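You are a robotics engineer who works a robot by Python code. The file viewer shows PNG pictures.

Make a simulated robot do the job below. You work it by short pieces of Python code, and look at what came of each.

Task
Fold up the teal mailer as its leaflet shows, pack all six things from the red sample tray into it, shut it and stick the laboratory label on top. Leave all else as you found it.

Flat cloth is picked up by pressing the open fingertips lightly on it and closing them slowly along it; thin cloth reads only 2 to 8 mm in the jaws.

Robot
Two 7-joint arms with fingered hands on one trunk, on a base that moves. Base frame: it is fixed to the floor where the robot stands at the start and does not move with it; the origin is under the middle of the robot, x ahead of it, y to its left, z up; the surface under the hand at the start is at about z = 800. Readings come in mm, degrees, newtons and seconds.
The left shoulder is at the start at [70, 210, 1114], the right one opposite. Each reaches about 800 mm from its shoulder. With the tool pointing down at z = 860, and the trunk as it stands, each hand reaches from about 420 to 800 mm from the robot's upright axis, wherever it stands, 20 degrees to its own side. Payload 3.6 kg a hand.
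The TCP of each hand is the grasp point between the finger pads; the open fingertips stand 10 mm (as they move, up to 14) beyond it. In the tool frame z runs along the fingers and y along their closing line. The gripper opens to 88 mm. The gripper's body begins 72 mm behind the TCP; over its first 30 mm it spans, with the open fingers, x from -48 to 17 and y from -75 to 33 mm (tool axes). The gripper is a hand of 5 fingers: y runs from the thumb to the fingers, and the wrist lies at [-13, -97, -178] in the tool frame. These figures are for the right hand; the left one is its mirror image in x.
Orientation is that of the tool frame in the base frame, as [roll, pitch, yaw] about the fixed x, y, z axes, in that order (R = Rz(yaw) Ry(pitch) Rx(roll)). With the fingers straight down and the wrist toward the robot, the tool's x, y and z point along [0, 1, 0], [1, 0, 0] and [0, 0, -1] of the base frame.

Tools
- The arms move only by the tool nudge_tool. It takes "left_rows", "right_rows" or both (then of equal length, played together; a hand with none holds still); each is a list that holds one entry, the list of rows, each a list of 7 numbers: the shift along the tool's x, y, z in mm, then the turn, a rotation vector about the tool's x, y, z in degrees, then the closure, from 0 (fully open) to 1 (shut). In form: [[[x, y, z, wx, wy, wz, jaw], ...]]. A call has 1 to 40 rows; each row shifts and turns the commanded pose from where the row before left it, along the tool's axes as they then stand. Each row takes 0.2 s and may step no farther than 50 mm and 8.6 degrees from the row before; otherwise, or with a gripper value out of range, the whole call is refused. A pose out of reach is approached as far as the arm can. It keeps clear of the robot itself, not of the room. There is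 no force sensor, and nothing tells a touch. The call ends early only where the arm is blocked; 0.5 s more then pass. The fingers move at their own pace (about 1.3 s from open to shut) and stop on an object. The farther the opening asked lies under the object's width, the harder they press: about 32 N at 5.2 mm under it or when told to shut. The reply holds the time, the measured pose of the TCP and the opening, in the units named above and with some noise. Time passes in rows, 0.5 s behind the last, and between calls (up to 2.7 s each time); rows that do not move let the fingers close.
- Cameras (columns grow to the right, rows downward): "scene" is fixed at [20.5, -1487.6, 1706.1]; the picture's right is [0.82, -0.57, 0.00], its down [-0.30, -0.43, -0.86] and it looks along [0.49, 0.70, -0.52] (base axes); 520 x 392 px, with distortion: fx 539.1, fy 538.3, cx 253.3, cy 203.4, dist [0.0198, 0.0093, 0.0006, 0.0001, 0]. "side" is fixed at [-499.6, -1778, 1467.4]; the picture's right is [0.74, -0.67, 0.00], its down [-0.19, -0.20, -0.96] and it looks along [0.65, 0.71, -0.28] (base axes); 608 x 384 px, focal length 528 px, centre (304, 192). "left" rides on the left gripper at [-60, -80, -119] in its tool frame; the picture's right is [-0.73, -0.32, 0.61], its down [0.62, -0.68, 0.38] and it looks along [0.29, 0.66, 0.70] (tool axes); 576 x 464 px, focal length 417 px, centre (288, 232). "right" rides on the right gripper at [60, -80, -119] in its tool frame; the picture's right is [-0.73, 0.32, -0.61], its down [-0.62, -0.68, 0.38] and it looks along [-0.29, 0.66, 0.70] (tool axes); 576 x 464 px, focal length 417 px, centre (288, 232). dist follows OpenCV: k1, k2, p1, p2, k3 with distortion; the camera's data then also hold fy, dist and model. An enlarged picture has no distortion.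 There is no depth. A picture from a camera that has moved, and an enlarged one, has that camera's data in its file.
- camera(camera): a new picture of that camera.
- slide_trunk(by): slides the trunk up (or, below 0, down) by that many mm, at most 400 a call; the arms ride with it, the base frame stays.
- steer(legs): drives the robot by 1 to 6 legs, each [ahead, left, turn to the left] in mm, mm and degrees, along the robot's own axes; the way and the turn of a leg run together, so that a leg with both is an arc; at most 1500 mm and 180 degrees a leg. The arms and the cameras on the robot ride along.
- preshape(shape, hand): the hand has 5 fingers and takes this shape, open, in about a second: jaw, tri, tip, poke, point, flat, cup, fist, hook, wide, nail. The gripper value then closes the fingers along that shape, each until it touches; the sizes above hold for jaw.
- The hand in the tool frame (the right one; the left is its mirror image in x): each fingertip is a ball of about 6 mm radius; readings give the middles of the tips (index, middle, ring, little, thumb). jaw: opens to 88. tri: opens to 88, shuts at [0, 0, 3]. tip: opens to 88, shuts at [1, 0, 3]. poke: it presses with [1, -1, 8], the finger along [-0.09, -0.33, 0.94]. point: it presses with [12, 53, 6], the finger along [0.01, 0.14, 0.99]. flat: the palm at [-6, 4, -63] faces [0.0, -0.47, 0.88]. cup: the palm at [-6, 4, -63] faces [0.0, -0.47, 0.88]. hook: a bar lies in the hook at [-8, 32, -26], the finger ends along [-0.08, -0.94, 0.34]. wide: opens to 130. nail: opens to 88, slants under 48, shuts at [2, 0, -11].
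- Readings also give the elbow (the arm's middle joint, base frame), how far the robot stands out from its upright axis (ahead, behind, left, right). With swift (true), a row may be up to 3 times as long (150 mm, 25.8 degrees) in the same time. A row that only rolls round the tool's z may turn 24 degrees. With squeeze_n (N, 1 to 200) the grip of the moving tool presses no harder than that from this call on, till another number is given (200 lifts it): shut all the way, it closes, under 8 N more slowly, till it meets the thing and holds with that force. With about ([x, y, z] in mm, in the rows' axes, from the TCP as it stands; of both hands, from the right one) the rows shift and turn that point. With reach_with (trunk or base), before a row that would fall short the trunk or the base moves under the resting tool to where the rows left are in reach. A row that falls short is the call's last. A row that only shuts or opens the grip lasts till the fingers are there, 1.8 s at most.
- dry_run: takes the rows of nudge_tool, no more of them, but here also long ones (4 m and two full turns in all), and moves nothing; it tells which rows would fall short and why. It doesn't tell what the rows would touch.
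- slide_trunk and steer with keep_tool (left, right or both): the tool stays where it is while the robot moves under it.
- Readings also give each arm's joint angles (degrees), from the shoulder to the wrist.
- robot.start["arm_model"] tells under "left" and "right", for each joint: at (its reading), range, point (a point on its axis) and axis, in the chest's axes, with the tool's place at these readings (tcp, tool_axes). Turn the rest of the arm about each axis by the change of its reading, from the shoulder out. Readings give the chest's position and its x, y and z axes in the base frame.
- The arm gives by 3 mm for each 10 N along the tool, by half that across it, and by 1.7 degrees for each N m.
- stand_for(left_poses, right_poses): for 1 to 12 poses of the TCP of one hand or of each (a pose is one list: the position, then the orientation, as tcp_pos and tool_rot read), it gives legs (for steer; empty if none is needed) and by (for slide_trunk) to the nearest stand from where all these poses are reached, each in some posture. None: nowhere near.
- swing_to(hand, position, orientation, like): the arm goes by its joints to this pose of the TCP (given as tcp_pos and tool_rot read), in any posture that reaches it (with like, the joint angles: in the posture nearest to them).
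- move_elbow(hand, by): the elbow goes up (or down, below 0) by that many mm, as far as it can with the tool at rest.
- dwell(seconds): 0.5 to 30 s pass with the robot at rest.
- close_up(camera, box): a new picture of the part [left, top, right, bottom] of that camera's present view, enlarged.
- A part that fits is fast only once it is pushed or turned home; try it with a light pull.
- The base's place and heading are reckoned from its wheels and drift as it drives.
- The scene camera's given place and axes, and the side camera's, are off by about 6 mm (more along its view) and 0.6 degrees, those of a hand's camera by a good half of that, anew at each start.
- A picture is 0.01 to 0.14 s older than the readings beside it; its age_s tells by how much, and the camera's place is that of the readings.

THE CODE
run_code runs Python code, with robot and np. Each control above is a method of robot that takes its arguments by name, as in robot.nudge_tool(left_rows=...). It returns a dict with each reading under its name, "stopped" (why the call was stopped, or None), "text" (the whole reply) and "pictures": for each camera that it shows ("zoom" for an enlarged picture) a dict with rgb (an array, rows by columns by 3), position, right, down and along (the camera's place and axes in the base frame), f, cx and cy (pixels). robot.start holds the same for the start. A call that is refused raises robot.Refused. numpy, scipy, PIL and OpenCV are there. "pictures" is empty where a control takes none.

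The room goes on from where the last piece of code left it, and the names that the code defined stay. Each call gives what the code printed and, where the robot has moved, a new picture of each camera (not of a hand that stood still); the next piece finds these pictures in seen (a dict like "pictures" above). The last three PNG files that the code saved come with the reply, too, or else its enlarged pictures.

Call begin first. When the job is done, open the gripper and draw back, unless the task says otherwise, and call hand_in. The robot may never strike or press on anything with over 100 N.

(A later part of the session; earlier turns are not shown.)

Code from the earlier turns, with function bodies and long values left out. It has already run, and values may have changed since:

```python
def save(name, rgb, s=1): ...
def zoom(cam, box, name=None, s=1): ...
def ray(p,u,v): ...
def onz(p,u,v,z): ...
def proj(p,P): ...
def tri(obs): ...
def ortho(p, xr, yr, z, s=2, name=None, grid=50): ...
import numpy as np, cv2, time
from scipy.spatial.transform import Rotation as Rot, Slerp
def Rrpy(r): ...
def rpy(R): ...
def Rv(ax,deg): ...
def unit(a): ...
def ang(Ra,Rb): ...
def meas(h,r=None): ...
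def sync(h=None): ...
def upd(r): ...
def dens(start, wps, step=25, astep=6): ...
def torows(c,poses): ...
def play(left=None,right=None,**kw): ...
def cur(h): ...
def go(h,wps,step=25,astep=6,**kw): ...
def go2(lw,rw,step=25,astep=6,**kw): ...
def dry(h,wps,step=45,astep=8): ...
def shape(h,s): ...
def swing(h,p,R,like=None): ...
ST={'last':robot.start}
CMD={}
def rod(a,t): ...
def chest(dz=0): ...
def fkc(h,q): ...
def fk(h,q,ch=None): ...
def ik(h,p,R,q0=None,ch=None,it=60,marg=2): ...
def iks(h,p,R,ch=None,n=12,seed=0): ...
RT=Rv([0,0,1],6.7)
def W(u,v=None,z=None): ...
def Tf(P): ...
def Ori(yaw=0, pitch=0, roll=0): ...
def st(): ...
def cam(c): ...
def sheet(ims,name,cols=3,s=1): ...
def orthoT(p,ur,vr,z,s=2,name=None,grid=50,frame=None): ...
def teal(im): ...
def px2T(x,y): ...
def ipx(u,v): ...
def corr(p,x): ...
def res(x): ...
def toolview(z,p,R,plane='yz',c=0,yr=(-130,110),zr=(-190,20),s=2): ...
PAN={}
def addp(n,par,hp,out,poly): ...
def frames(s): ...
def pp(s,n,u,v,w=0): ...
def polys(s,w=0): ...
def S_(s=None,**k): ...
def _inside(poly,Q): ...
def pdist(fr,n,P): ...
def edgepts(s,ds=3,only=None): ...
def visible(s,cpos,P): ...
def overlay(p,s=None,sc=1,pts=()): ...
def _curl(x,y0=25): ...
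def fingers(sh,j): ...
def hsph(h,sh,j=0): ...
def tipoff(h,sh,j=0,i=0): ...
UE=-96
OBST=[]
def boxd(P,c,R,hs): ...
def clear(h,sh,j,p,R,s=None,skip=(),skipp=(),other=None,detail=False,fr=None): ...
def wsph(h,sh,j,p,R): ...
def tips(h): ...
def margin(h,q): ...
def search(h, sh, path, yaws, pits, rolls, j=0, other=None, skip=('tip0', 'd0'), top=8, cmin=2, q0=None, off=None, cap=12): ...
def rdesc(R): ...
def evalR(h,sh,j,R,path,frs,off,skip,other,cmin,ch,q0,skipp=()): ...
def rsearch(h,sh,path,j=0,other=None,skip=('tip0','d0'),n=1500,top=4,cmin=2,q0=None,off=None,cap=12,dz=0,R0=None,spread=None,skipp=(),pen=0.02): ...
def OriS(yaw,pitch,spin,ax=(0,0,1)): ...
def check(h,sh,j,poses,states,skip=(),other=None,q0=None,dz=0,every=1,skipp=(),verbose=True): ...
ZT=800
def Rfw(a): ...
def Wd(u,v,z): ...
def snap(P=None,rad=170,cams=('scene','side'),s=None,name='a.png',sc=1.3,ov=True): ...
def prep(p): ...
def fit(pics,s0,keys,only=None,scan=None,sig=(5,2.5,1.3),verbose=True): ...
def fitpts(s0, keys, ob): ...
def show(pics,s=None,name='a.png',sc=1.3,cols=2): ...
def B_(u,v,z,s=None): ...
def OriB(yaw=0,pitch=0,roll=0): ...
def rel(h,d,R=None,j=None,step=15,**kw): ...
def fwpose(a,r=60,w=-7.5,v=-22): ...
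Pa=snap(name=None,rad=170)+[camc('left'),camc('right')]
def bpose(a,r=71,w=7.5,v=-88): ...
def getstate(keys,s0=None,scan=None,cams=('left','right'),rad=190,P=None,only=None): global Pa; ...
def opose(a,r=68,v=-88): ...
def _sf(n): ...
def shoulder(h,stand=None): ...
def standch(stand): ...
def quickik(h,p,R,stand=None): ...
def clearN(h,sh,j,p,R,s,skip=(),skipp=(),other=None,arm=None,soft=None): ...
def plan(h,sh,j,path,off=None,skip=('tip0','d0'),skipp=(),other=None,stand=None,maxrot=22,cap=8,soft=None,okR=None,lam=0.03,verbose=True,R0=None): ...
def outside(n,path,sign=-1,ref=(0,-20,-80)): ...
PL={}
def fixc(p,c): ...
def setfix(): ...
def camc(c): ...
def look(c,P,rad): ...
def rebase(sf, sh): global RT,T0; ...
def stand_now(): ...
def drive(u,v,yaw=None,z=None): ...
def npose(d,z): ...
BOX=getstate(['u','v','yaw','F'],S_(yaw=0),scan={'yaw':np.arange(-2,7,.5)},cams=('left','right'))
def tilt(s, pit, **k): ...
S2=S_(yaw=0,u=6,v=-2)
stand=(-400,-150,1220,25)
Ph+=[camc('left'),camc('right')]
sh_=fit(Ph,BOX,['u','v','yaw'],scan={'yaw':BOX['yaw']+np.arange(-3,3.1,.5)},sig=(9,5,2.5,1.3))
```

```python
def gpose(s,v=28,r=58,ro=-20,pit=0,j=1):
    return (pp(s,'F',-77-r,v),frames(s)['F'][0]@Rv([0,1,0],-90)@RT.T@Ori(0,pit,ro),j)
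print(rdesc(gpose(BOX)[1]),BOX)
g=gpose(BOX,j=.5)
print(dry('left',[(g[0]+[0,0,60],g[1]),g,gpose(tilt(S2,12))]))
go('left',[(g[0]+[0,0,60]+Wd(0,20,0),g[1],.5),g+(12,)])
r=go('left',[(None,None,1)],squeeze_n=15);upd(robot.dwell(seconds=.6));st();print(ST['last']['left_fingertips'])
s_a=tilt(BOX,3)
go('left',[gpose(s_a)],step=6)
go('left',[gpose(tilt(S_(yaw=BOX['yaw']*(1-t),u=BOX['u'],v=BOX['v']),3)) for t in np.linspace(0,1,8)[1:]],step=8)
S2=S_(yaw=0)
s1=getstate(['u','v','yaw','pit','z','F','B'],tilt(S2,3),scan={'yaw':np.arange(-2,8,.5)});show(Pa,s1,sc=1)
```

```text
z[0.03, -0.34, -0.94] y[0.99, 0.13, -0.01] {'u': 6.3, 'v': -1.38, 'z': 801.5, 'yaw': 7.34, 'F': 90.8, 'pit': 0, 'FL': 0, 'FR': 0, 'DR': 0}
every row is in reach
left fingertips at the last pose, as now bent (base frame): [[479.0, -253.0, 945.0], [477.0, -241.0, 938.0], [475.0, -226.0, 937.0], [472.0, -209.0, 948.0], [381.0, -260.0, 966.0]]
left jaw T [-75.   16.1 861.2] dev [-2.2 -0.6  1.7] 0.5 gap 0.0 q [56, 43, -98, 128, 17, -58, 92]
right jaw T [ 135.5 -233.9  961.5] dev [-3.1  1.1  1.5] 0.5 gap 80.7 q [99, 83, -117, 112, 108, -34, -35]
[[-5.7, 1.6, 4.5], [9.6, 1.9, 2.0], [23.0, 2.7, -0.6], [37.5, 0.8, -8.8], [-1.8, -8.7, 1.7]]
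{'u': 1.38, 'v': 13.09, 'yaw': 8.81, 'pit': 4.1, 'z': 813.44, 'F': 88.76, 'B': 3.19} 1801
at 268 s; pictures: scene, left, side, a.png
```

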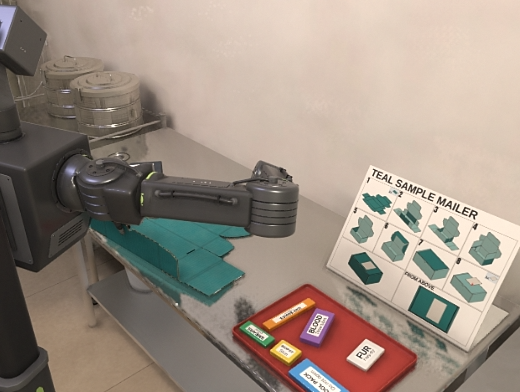

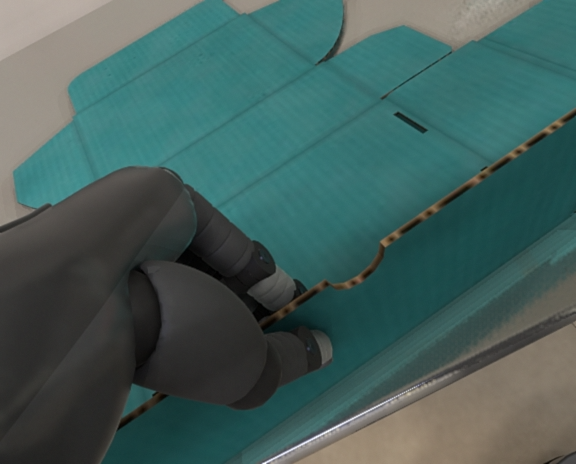

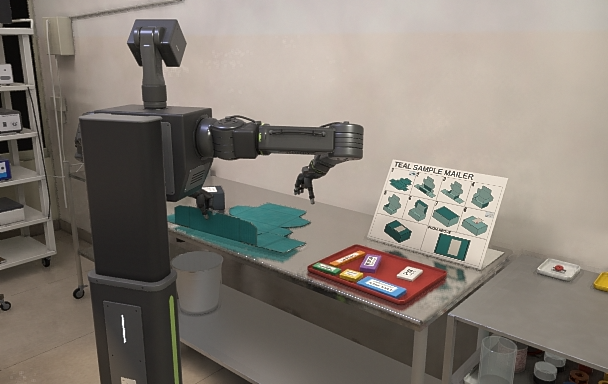

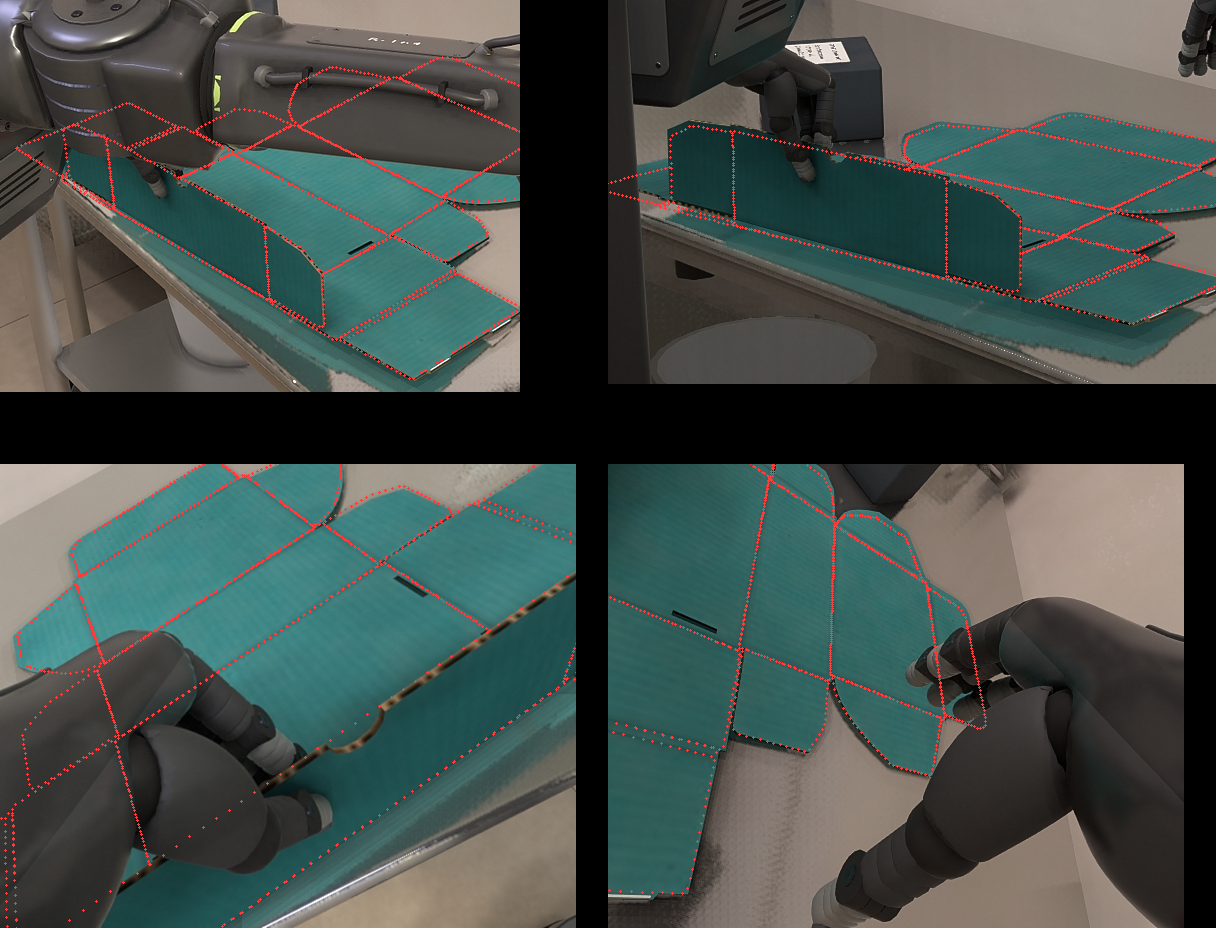

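```python
BOX=S_(u=4,v=13,yaw=8.8,F=89)
p,R=CMD['left']
R2=Rv(Wd(0,1,0),10)@Rv([0,0,1],6)@R
go('left',[(p+Wd(14,0,80),R2,1)],step=8);upd(robot.dwell(seconds=.5));st()
s1=getstate(['u','v','yaw','pit','z','F','B','L','rol','SR'],S_(s1,pit=16,z=880,B=6,u=0),scan={'z':range(840,890,2),'pit':range(8,30),'B':range(0,25)});show(Pa,s1,sc=1)
```

```text
left jaw T [-58.8  26.5 965.2] dev [-2.8 -0.1  1.5] 0.4 gap 0.0 q [77, 41, -92, 128, 57, -65, 83]
right jaw T [ 135.5 -233.8  961.5] dev [-3.1  1.2  1.5] 0.5 gap 80.7 q [99, 82, -117, 112, 108, -34, -35]
{'u': 1.59, 'v': 12.85, 'yaw': 13.62, 'pit': 14.72, 'z': 886.23, 'F': 86.7, 'B': 0.86, 'L': 2.77, 'rol': 0.77, 'SR': 0.48} 1586
at 274 s; pictures: scene, left, side, a.png
```

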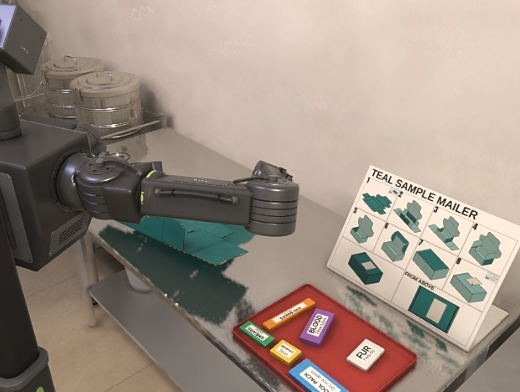

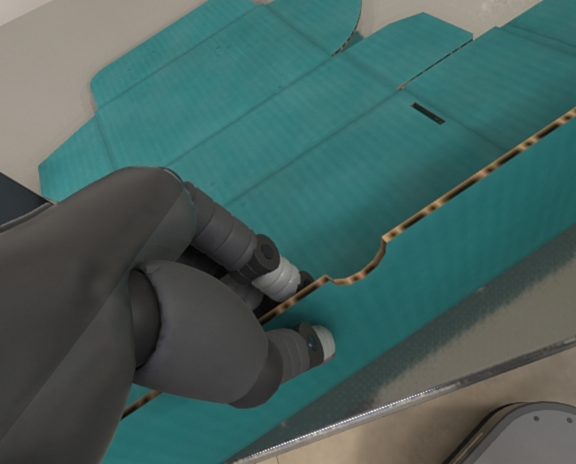

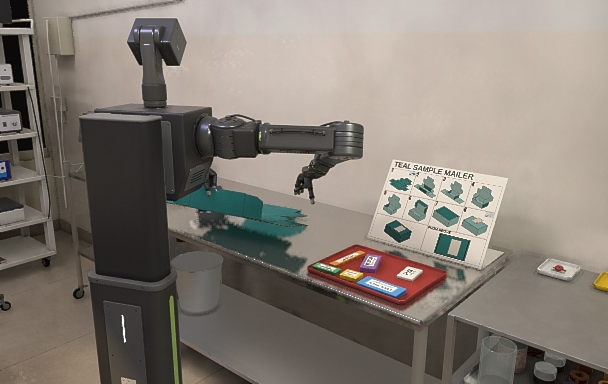

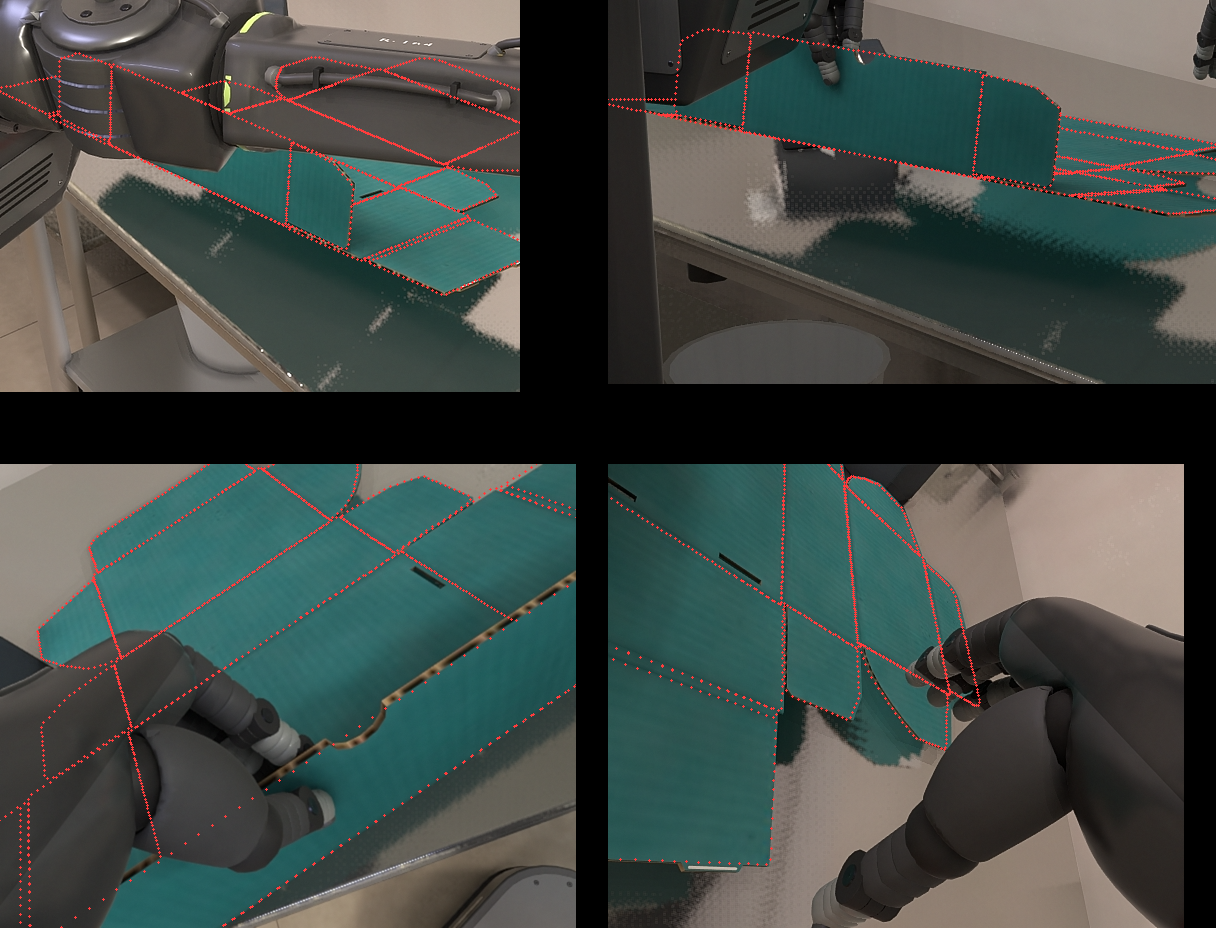

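```python
p,R=CMD['left']
go('left',[(p+Wd(0,-8,0),Rv([0,0,1],-17)@R,1)],step=4,astep=1.5);upd(robot.dwell(seconds=.5));st()
s1=getstate(['u','v','yaw','pit','z','F','B','L','rol'],S_(s1,yaw=0,v=-8),scan={'yaw':np.arange(-6,10,.5),'v':range(-20,15,2)});show(Pa,s1,sc=1)
```

```text
left jaw T [-58.8  18.9 963.9] dev [-2.8  0.3  0.2] 0.5 gap 0.0 q [79, 40, -93, 124, 68, -59, 60]
right jaw T [ 135.5 -233.9  961.5] dev [-3.1  1.1  1.5] 0.5 gap 80.7 q [99, 82, -117, 112, 108, -34, -35]
{'u': -2.91, 'v': -7.33, 'yaw': 0.75, 'pit': 14.37, 'z': 886.76, 'F': 90.01, 'B': -0.14, 'L': 3.14, 'rol': 1.09} 1724
at 280 s; pictures: scene, left, side, a.png
```

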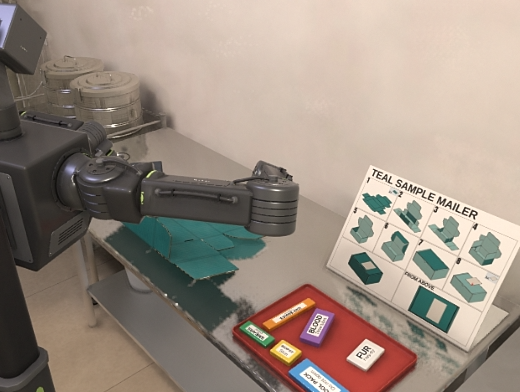

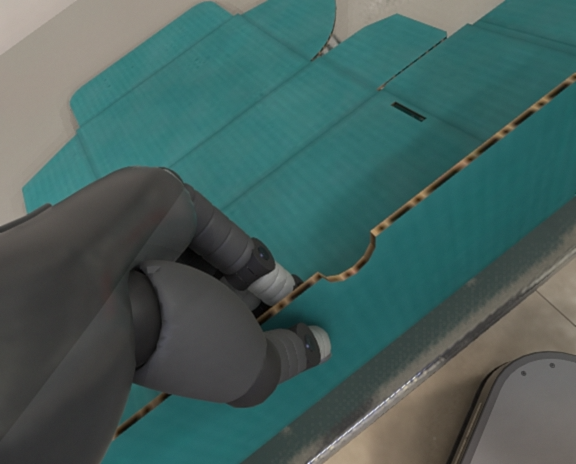

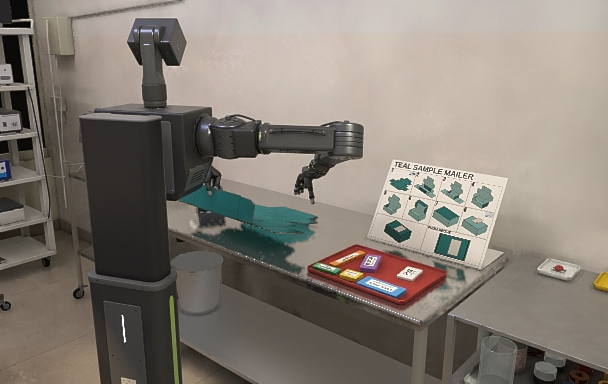

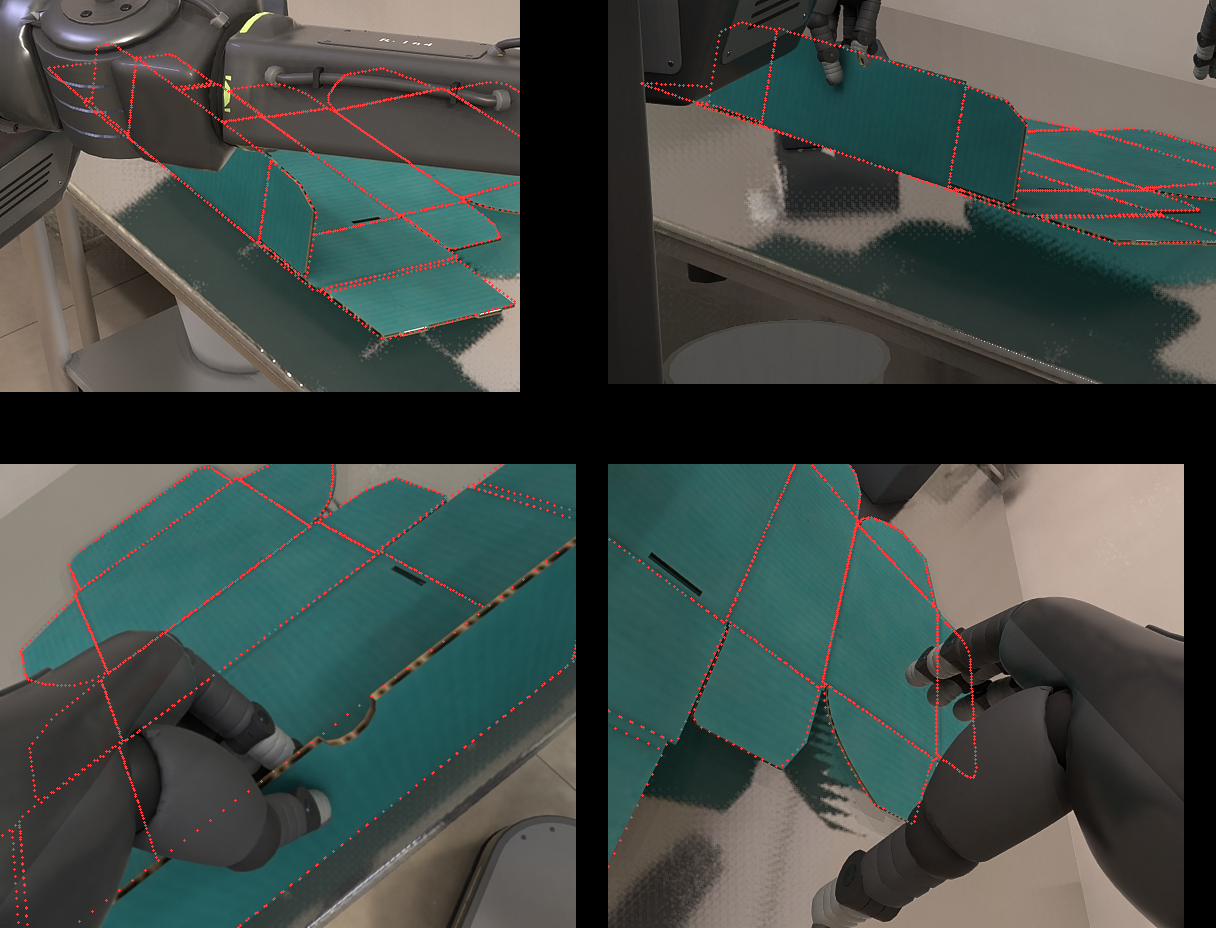

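```python
sT=dict(s1);S3=S_(u=5,v=-7,yaw=0.7,F=89,pit=0,rol=0,B=0,L=0,SR=0)
jj=.45;vv=-124
t35=pp(S_(S3,B=42),'B',77+66,vv,-8)
path=[(t35+Wd(40,-85,0),sT),(t35+Wd(20,-42,0),sT),(t35,[sT,S_(S3,B=42)])]+[(pp(S_(S3,B=a),'B',77+66,vv,-8),S_(S3,B=a)) for a in (55,70,85,100,118,135)]
print(Tf(t35).round(),Tf(pp(sT,'B',143,vv)).round())
PB=plan('right','jaw',jj,path,skip=('tip0','d0','tip1','d1','tip2','d2'),maxrot=20)
hov=(PB[0][0]+Wd(20,-50,70),PB[0][1],jj)
print(dry('right',[hov]+PB))
ps=dens(cur('right'),[hov]+PB[:3]);print(check('right','jaw',jj,ps,[sT]*len(ps),verbose=False))
```

```text
[ 138. -129.  840.] [ 137. -129.  849.]
right jaw 0.45 clear [8, 7, 0, 8, 8, 8, 8, 7, 7] reach [16, 20, 16, 19, 22, 25, 30, 35, 39] rot [3, 9, 16, 14, 12, 11, 11, 10]
     z[-0.51, 0.86, 0.01] y[0.44, 0.27, -0.86] -> z[-0.8, 0.58, -0.14] y[0.51, 0.53, -0.68] -> z[-0.75, 0.08, -0.66] y[0.54, 0.65, -0.54]
every row is in reach
right fingertips at the last pose, as now bent (base frame): [[571.0, -382.0, 845.0], [578.0, -391.0, 837.0], [587.0, -400.0, 831.0], [603.0, -412.0, 836.0], [529.0, -456.0, 897.0]]
((-1.8, 'BR', 'tip0', 28), 2, 0.1, [99, 81, -117, 109, 111, -36, -32], [44, 52, -79, 63, 162, -60, 24])
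at 282 s; pictures: scene, side
```

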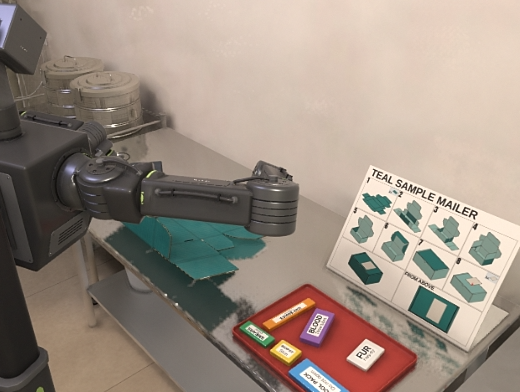

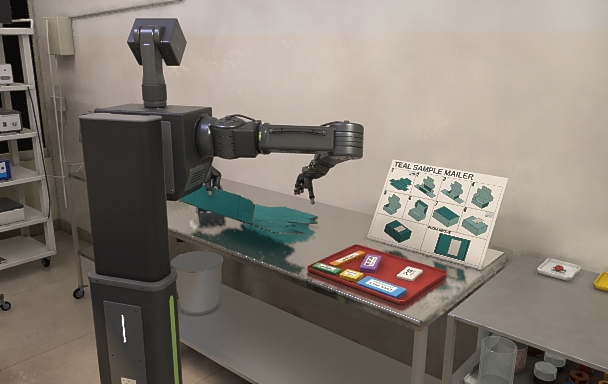

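```python
s0=fixc(robot.start['pictures']['scene'],'scene');d0=fixc(robot.start['pictures']['side'],'side')
for nm,a,b in [('leaf BL',(327,267),(367,239)),('leaf BR',(468,351),(480,270)),('leaf TL',(371,166),(393,160)),('leaf TR',(523,220),(507,178)),('tray far L',(308,285),(356,244)),('tray near L',(233,328),(307,267)),('tray far R',(416,357),(446,273))]:
    X,e=tri([(s0,*a),(d0,*b)]);print(nm,Tf(X).round(),e)
```

```text
leaf BL [ 313. -382.  795.] [0.7, 0.7]
leaf BR [ 313. -806.  801.] [3.0, 3.0]
leaf TL [ 456. -386. 1063.] [1.0, 1.0]
leaf TR [ 518. -777. 1051.] [3.2, 3.2]
tray far L [ 194. -420.  820.] [2.1, 2.1]
tray near L [ -44. -405.  810.] [1.0, 1.0]
tray far R [ 202. -744.  810.] [0.8, 0.8]
at 282 s; pictures: none, as the robot has not moved
```

```python
OBST.append(('tray',W(75,-580,812),RT.copy(),np.array([135,185,18])))
OBST.append(('leaflet',W(400,-595,935),RT@Rv([0,1,0],31),np.array([12,225,162])))
def armclear(h,q,ch=None,s=None):
    _,_,pts=fk(h,q,ch);P=np.array([pts[5]+(pts[3]-pts[5])*t for t in np.linspace(0,1,7)]+[pts[3]+(pts[1]-pts[3])*t for t in (.25,.5)]);r=np.array([38,40,42,44,46,52,62,60,60]);o=[]
    for n,c,Rb,hs in [('table',W(UE+400,0,ZT-25),RT,np.array([400,1500,25]))]+OBST: o.append((round(float((boxd(P,c,Rb,hs)-r).min())),n))
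    fr=frames(s or BOX);o+=[(round(float((pdist(fr,n,P)-r).min())),n) for n in PAN]
    return sorted(o)[0]
go('right',[hov],step=25);st();print(armclear('right',ST['last']['right_joint angles'],s=sT))
go('right',PB[:2],step=12);go('right',[(PB[2][0]-[0,0,2],PB[2][1],jj)],step=8);st();print(armclear('right',ST['last']['right_joint angles'],s=sT),Tf(tips('right')).round())
Pa=snap(P=t35,rad=130,s=sT,ov=False)
```

```text
left jaw T [-58.9  18.7 963.9] dev [-2.9  0.1  0.2] 0.5 gap 0.0 q [79, 40, -92, 124, 69, -60, 60]
right jaw T [ 180.9 -278.1  933.5] dev [-2.2 -1.2  1.6] 0.2 gap 48.2 q [56, 69, -84, 64, 156, -70, 32]
(140, 'tray')
left jaw T [-59.1  19.1 963.9] dev [-3.1  0.5  0.2] 0.5 gap 0.0 q [79, 40, -93, 124, 69, -60, 60]
right jaw T [ 122.9 -146.5  861.1] dev [-2.3  0.   3.1] 0.4 gap 48.6 q [31, 50, -55, 65, 144, -63, 33]
(50, 'tray') [[ 135. -129.  840.]
 [ 126. -134.  832.]
 [ 117. -142.  825.]
 [ 114. -155.  813.]
 [ 110. -159.  886.]]
at 294 s; pictures: scene, right, side, a.png
```

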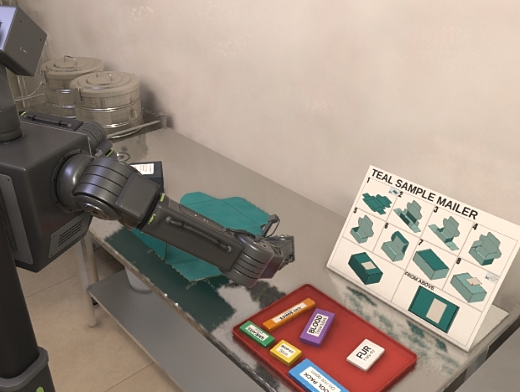

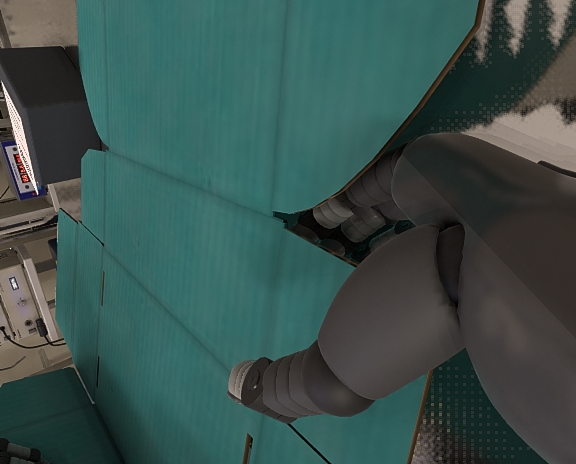

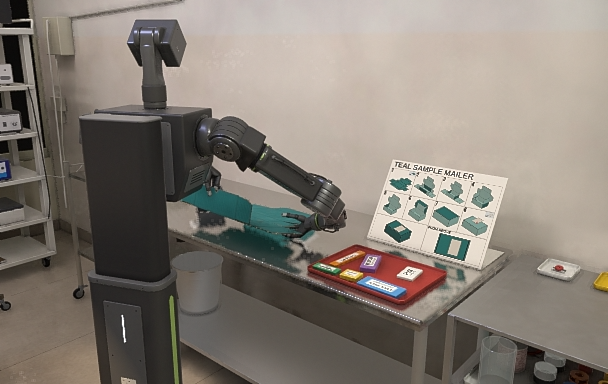

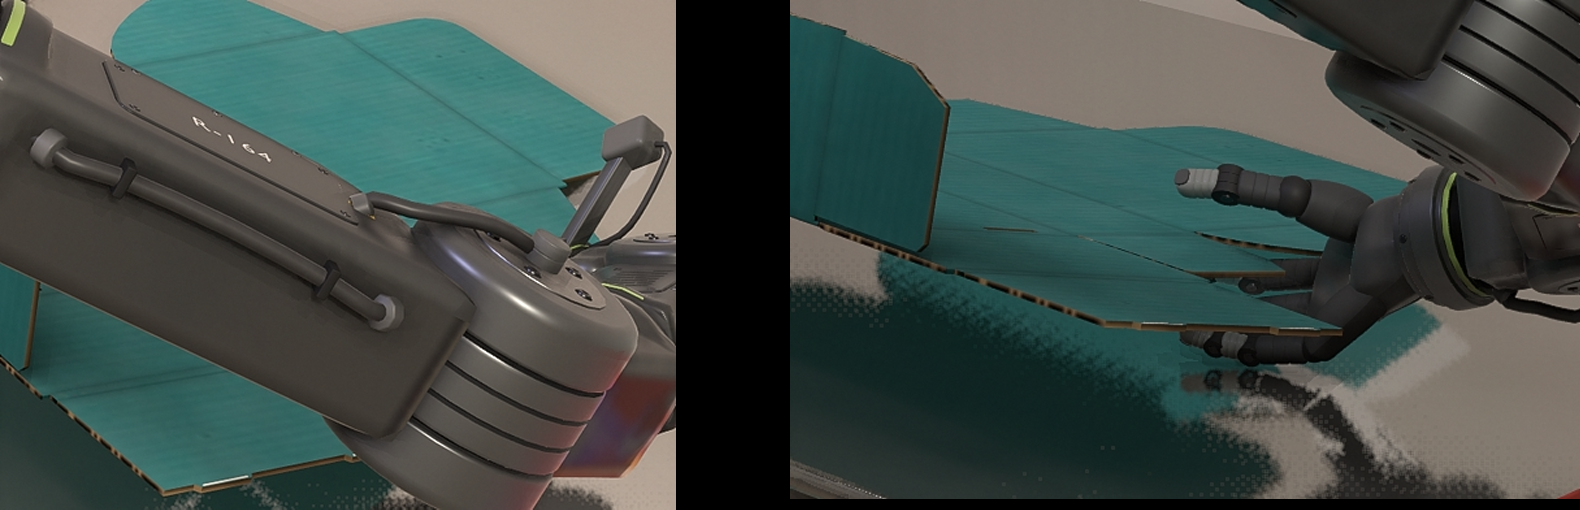

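```python
p,R=CMD['left']
tgt=(W(-79,18,863),Rv(Wd(0,1,0),-17)@R,1)
print(dry('left',[tgt]))
go('left',[tgt],step=7);upd(robot.dwell(seconds=.5));st()
s1=getstate(['u','v','yaw','pit','z','F','B','L','rol'],S_(S3,pit=-8,z=815,B=8,rol=-3),scan={'pit':range(-14,0),'z':range(802,825),'B':range(0,25),'rol':range(-8,3)});show(Pa,s1,sc=1)
```

```text
every row is in reach
left fingertips at the last pose, as now bent (base frame): [[426.0, -268.0, 862.0], [427.0, -253.0, 859.0], [425.0, -240.0, 858.0], [424.0, -225.0, 864.0], [416.0, -262.0, 862.0]]
left jaw T [-81.5  18.9 863.2] dev [-2.5  0.9  0.2] 0.4 gap 0.0 q [58, 46, -98, 128, 23, -47, 70]
right jaw T [ 121.8 -145.8  861.9] dev [-3.4  0.8  3.9] 0.5 gap 48.2 q [31, 50, -55, 65, 144, -63, 33]
{'u': -2.83, 'v': -12.95, 'yaw': -2.33, 'pit': -10.92, 'z': 817.21, 'F': 91.06, 'B': -1.61, 'L': 1.18, 'rol': -1.3} 2100
at 298 s; pictures: scene, left, side, a.png
```

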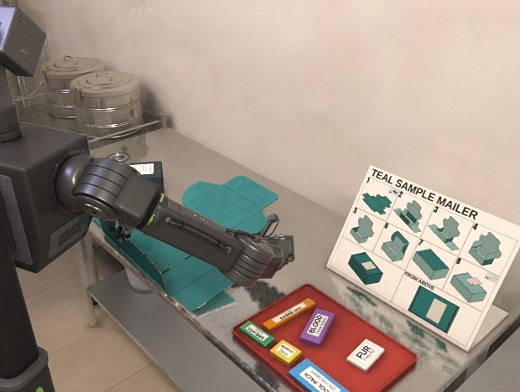

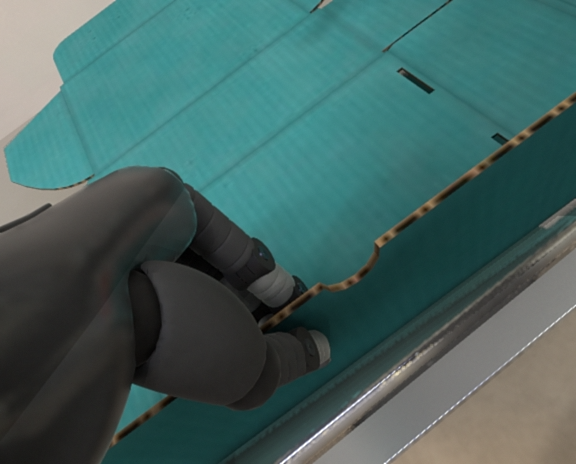

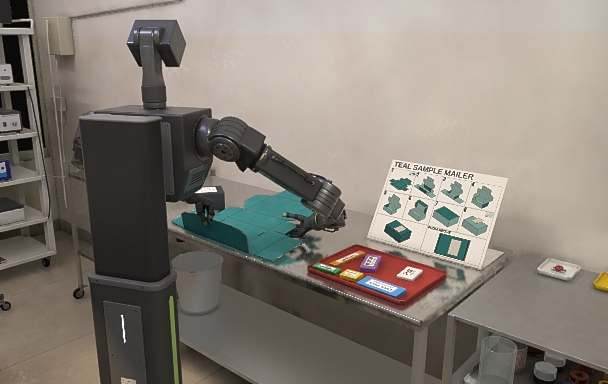

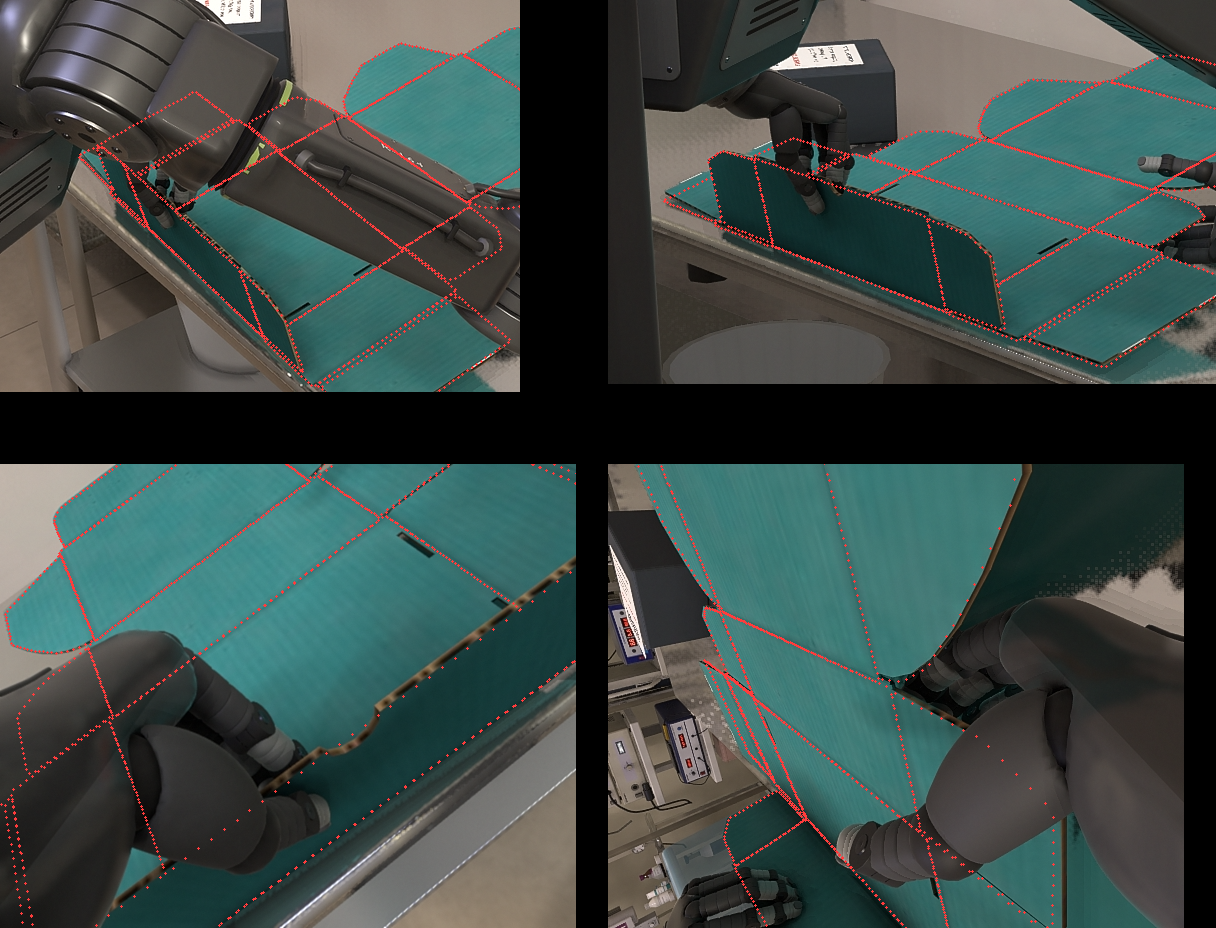

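```python
go('left',[(None,None,.5)],squeeze_n=200);rel('left',(0,10,55),j=.5,step=12)
BOX=S_(s1,u=-1.5,z=801.5,pit=0,rol=0,B=38,L=0,F=90)
Rl=OriB(-80,-1,0)
w=[(B_(3,-10,900),Rl,0),(B_(3,-10,835),Rl,0,15),(B_(3,-10,813),Rl,0,4),(B_(3,-10,804),Rl,0,2)]
print(dry('left',w))
go('left',w[:2]);go('left',w[2:]);st();print(tips('left')[:,2].round(1))
BOX=getstate(['u','v','yaw','B','L','BR'],BOX,scan={'B':range(25,50)});show(Pa,sc=1)
```

```text
every row is in reach
left fingertips at the last pose, as now bent (base frame): [[509.0, -321.0, 800.0], [523.0, -318.0, 801.0], [536.0, -315.0, 804.0], [548.0, -314.0, 814.0], [499.0, -265.0, 802.0]]
left jaw T [ -0.1 -24.  810.9] dev [-1.2 -0.9  6.9] 1.4 gap 82.4 q [70, 18, -107, 84, 105, -39, -55]
right jaw T [ 121.8 -145.6  861.8] dev [-3.4  1.   3.8] 0.5 gap 47.5 q [31, 50, -55, 65, 144, -63, 33]
[809.3 808.  811.  827.4 810.1]
{'u': -2.04, 'v': -13.9, 'yaw': -2.24, 'B': 34.7, 'L': -0.18, 'BR': -0.22} 1823
at 309 s; pictures: scene, left, side, a.png
```

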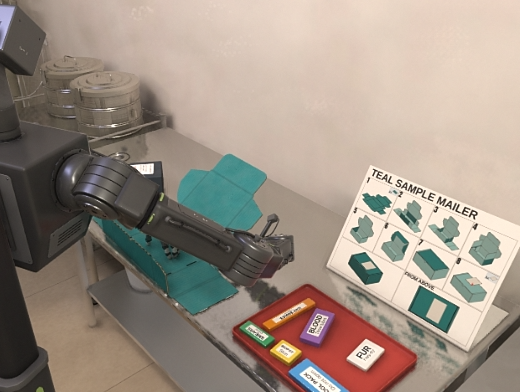

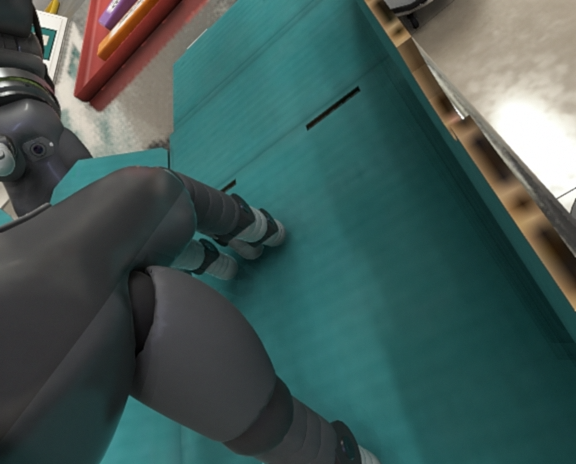

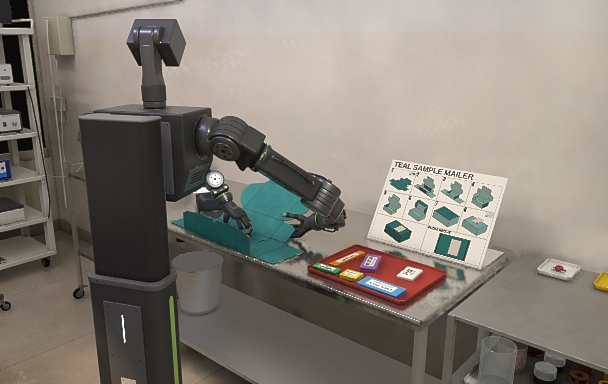

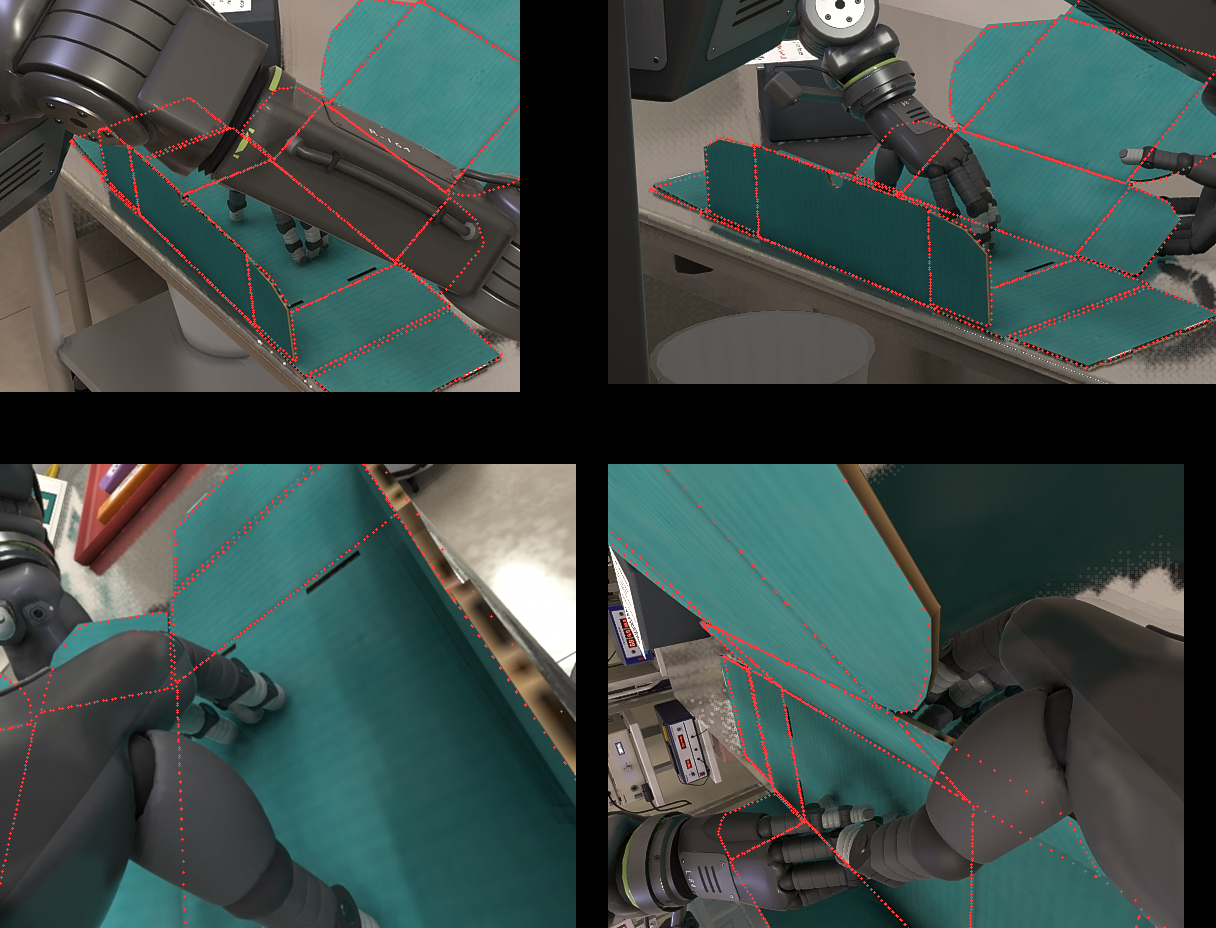

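```python
BOX.update(L=0,BR=0)
oth=wsph('left','jaw',0,*meas('left'))
AB=(45,58,72,86,100,118,135)
path=[(pp(S_(B=a),'B',77+67,-114,-7.5),S_(B=a)) for a in AB]
Rc=CMD['right'][1]
PB=plan('right','jaw',jj,path,skip=('tip0','d0','tip1','d1','tip2','d2'),maxrot=18,R0=Rc,okR=lambda k,R:(np.degrees(Rot.from_matrix(Rc.T@R).magnitude())<14+k*18))
print(ang(Rc,PB[0][1]),dry('right',PB))
print([ (a,clear('left','jaw',0,*meas('left'),S_(B=a),skipp=('base',),skip=('tip0','tip1','tip2','tip4','d0','d1','d2','d4','f0'),detail=True)[0]) for a in (90,95,100)])
def interp(P,A,a):
    k=int(np.clip(np.searchsorted(A,a)-1,0,len(A)-2));t=(a-A[k])/(A[k+1]-A[k])
    return P[k][1]@Rot.from_rotvec(Rot.from_matrix(P[k][1].T@P[k+1][1]).as_rotvec()*t).as_matrix()
offj=tipoff('right','jaw',jj)
def bw(a,r=67,v=-114):
    R=interp(PB,AB,a);return (pp(S_(B=a),'B',77+r,v,-7.5)-R@offj,R,jj)
```

```text
right jaw 0.45 clear [7, 8, 8, 8, 8, 8, 7] reach [19, 20, 21, 24, 28, 35, 40] rot [10, 11, 11, 10, 11, 10]
     z[-0.69, 0.73, 0.04] y[0.45, 0.46, -0.76] -> z[-0.86, 0.42, -0.28] y[0.5, 0.65, -0.57] -> z[-0.75, 0.07, -0.66] y[0.49, 0.72, -0.48]
13.765585657749984 every row is in reach
right fingertips at the last pose, as now bent (base frame): [[547.0, -396.0, 855.0], [555.0, -404.0, 847.0], [565.0, -412.0, 840.0], [580.0, -419.0, 839.0], [527.0, -446.0, 882.0]]
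[(90, (16.3, 'table', 'f1')), (95, (16.3, 'table', 'f1')), (100, (6.2, 'L', 'wrist'))]
at 309 s; pictures: scene, side
```

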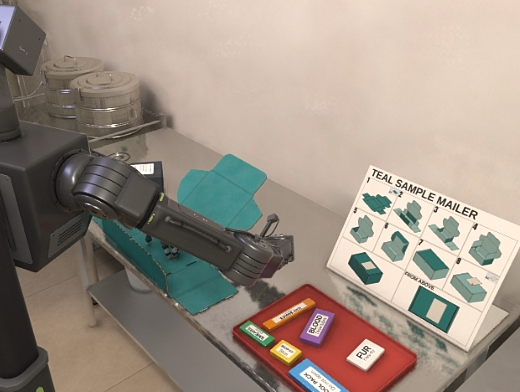

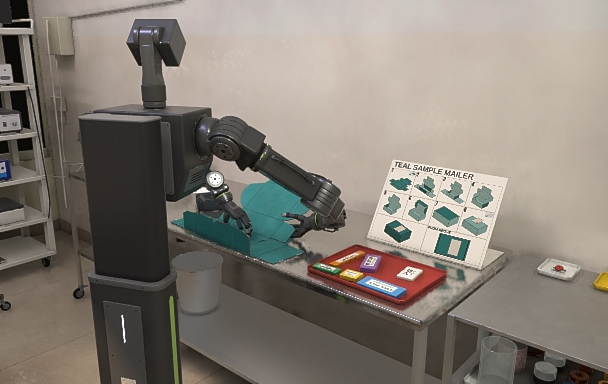

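```python
go('right',[bw(a) for a in range(45,101,5)],step=8,astep=3);st();print(armclear('right',ST['last']['right_joint angles'],s=S_(B=98)))
s1=getstate(['u','v','yaw','B','L','BR'],S_(B=95),scan={'B':range(80,105)},P=B_(40,0,920),rad=220);show(Pa,s1,sc=1)
```

```text
left jaw T [ -0.3 -26.2 811.3] dev [-1.4 -3.1  7.3] 1.7 gap 82.5 q [70, 18, -106, 84, 106, -39, -56]
right jaw T [  53.8 -154.9  881.2] dev [-1.3  0.2  0.3] 0.5 gap 47.7 q [37, 58, -58, 88, 118, -64, 12]
(109, 'DR')
{'u': -0.83, 'v': -14.5, 'yaw': -2.46, 'B': 102.27, 'L': 0.9, 'BR': 2.43} 1480
at 315 s; pictures: scene, right, side, a.png
```

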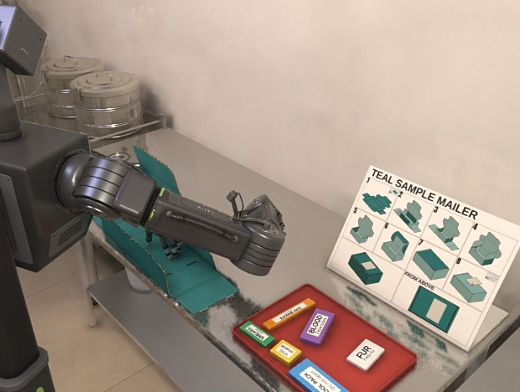

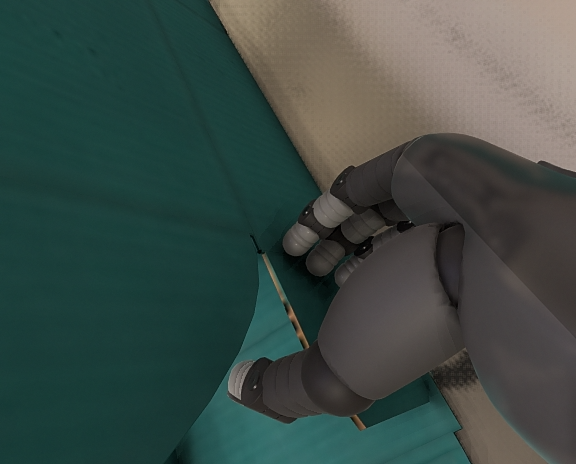

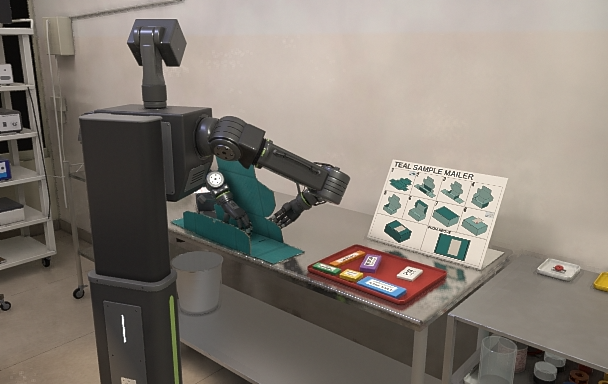

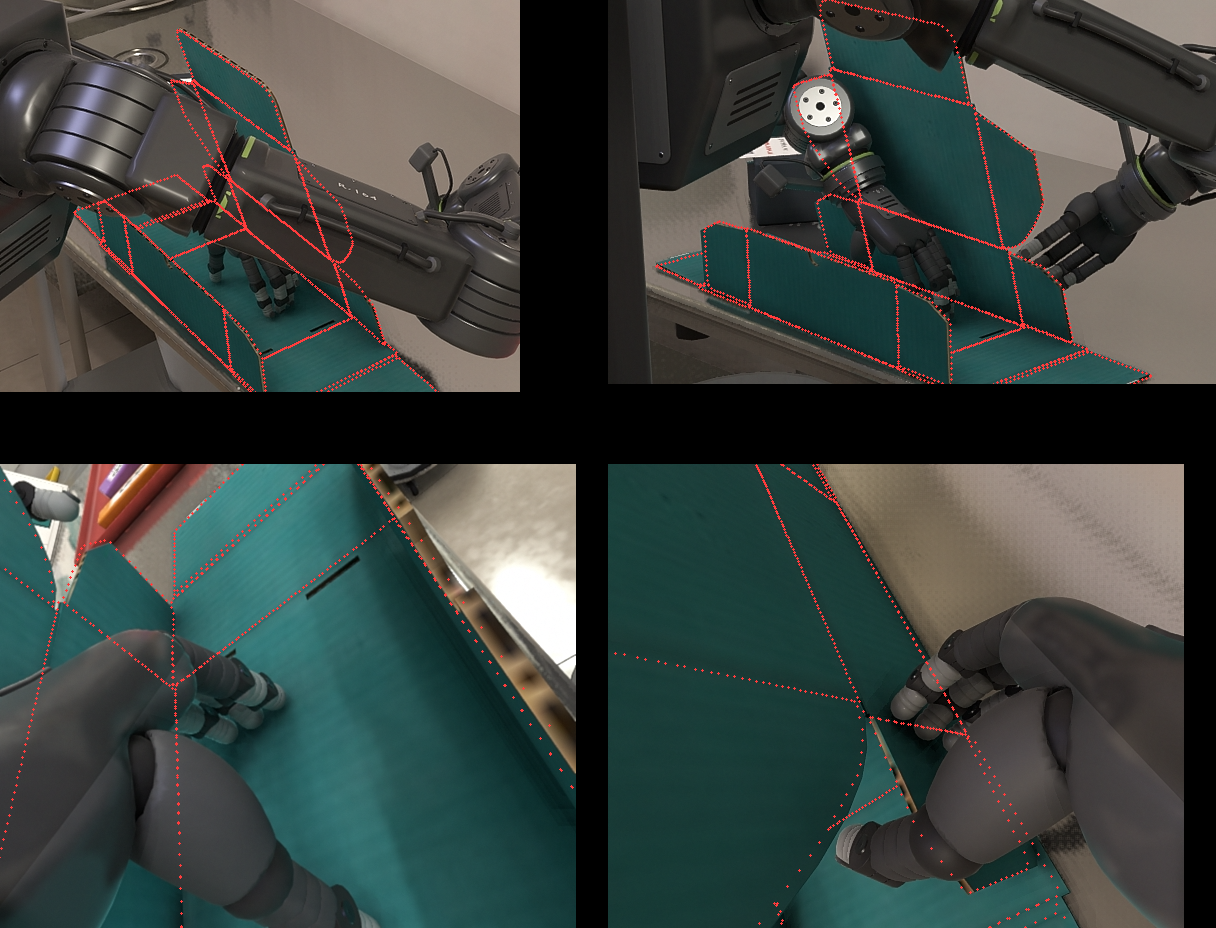

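```python
go('right',[bw(a) for a in range(95,54,-5)],step=8,astep=3);upd(robot.dwell(seconds=.5))
BOX=getstate(['u','v','yaw','B','L','BR','F'],S_(s1,B=65),scan={'B':range(50,90)},P=B_(40,0,920),rad=220)
stand=tuple(stand_now());print(stand)
sts=[S_(B=a) for a in (90,105,120,134)]
skl=('tip0','d0','tip1','d1','tip2','d2','tip3','d3')
for u,v,yaw,pit,ro in [(-12,20,-88,17,0),(-12,50,-88,20,0),(-5,50,-85,22,0),(-5,20,-88,24,0),(-15,0,-90,24,0)]:
    R=OriB(yaw,pit,ro);p=B_(u,v,809.3)-R@tipoff('left','flat',0,1)
    S,tg=hsph('left','flat',0);z=[round((R@S[tg=='tip%d'%i][0,:3]+p)[2],1) for i in range(5)]
    q,e=ik('left',p,R)
    print(u,v,yaw,pit,z,clear('left','flat',0,p,R,sts[-1],skip=skl,skipp=('base',),detail=True)[:3],np.round(q),round(e,1),armclear('left',q,s=sts[-1]))
```

```text
{'u': -2.79, 'v': -12.55, 'yaw': -1.55, 'B': 55.86, 'L': 3.53, 'BR': 2.8, 'F': 89.85} 1713
(np.float64(-403.3), np.float64(-146.2), np.float64(1220.2), np.float64(24.3))
-12 20 -88 17 [np.float64(807.3), np.float64(809.3), np.float64(811.4), np.float64(815.4), np.float64(819.3)] [(-4.6, 'DL', 'flange'), (4.3, 'FL', 'cam'), (7.7, 'table', 'f0')] [  54.   28.  -89.   62.  130.  -62. -105.] 0.0 (26, 'DL')
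-12 50 -88 20 [np.float64(806.8), np.float64(809.3), np.float64(811.0), np.float64(813.9), np.float64(816.9)] [(6.4, 'table', 'f0'), (8.9, 'SL', 'f4'), (10.6, 'F', 'tip4')] [  53.   26.  -87.   53.  133.  -69. -112.] 0.0 (57, 'DL')
-5 50 -85 22 [np.float64(806.5), np.float64(809.3), np.float64(810.8), np.float64(812.9), np.float64(815.3)] [(5.5, 'table', 'f0'), (6.3, 'SL', 'f4'), (11.5, 'BL', 'f3')] [  52.   26.  -85.   52.  135.  -68. -113.] 0.0 (49, 'IL')
-5 20 -88 24 [np.float64(806.1), np.float64(809.3), np.float64(810.5), np.float64(811.9), np.float64(813.6)] [(3.6, 'BL', 'flange'), (4.2, 'SL', 'f4'), (4.7, 'table', 'f0')] [  51.   22.  -85.   50.  135.  -69. -114.] 0.0 (35, 'DL')
-15 0 -90 24 [np.float64(806.1), np.float64(809.3), np.float64(810.5), np.float64(811.9), np.float64(813.6)] [(-2.6, 'FL', 'cam'), (1.5, 'BL', 'flange'), (3.9, 'DL', 'flange')] [  51.   22.  -86.   54.  134.  -68. -112.] 0.0 (19, 'DL')
at 320 s; pictures: scene, right, side, 380_zoom.png, 381_zoom.png
```

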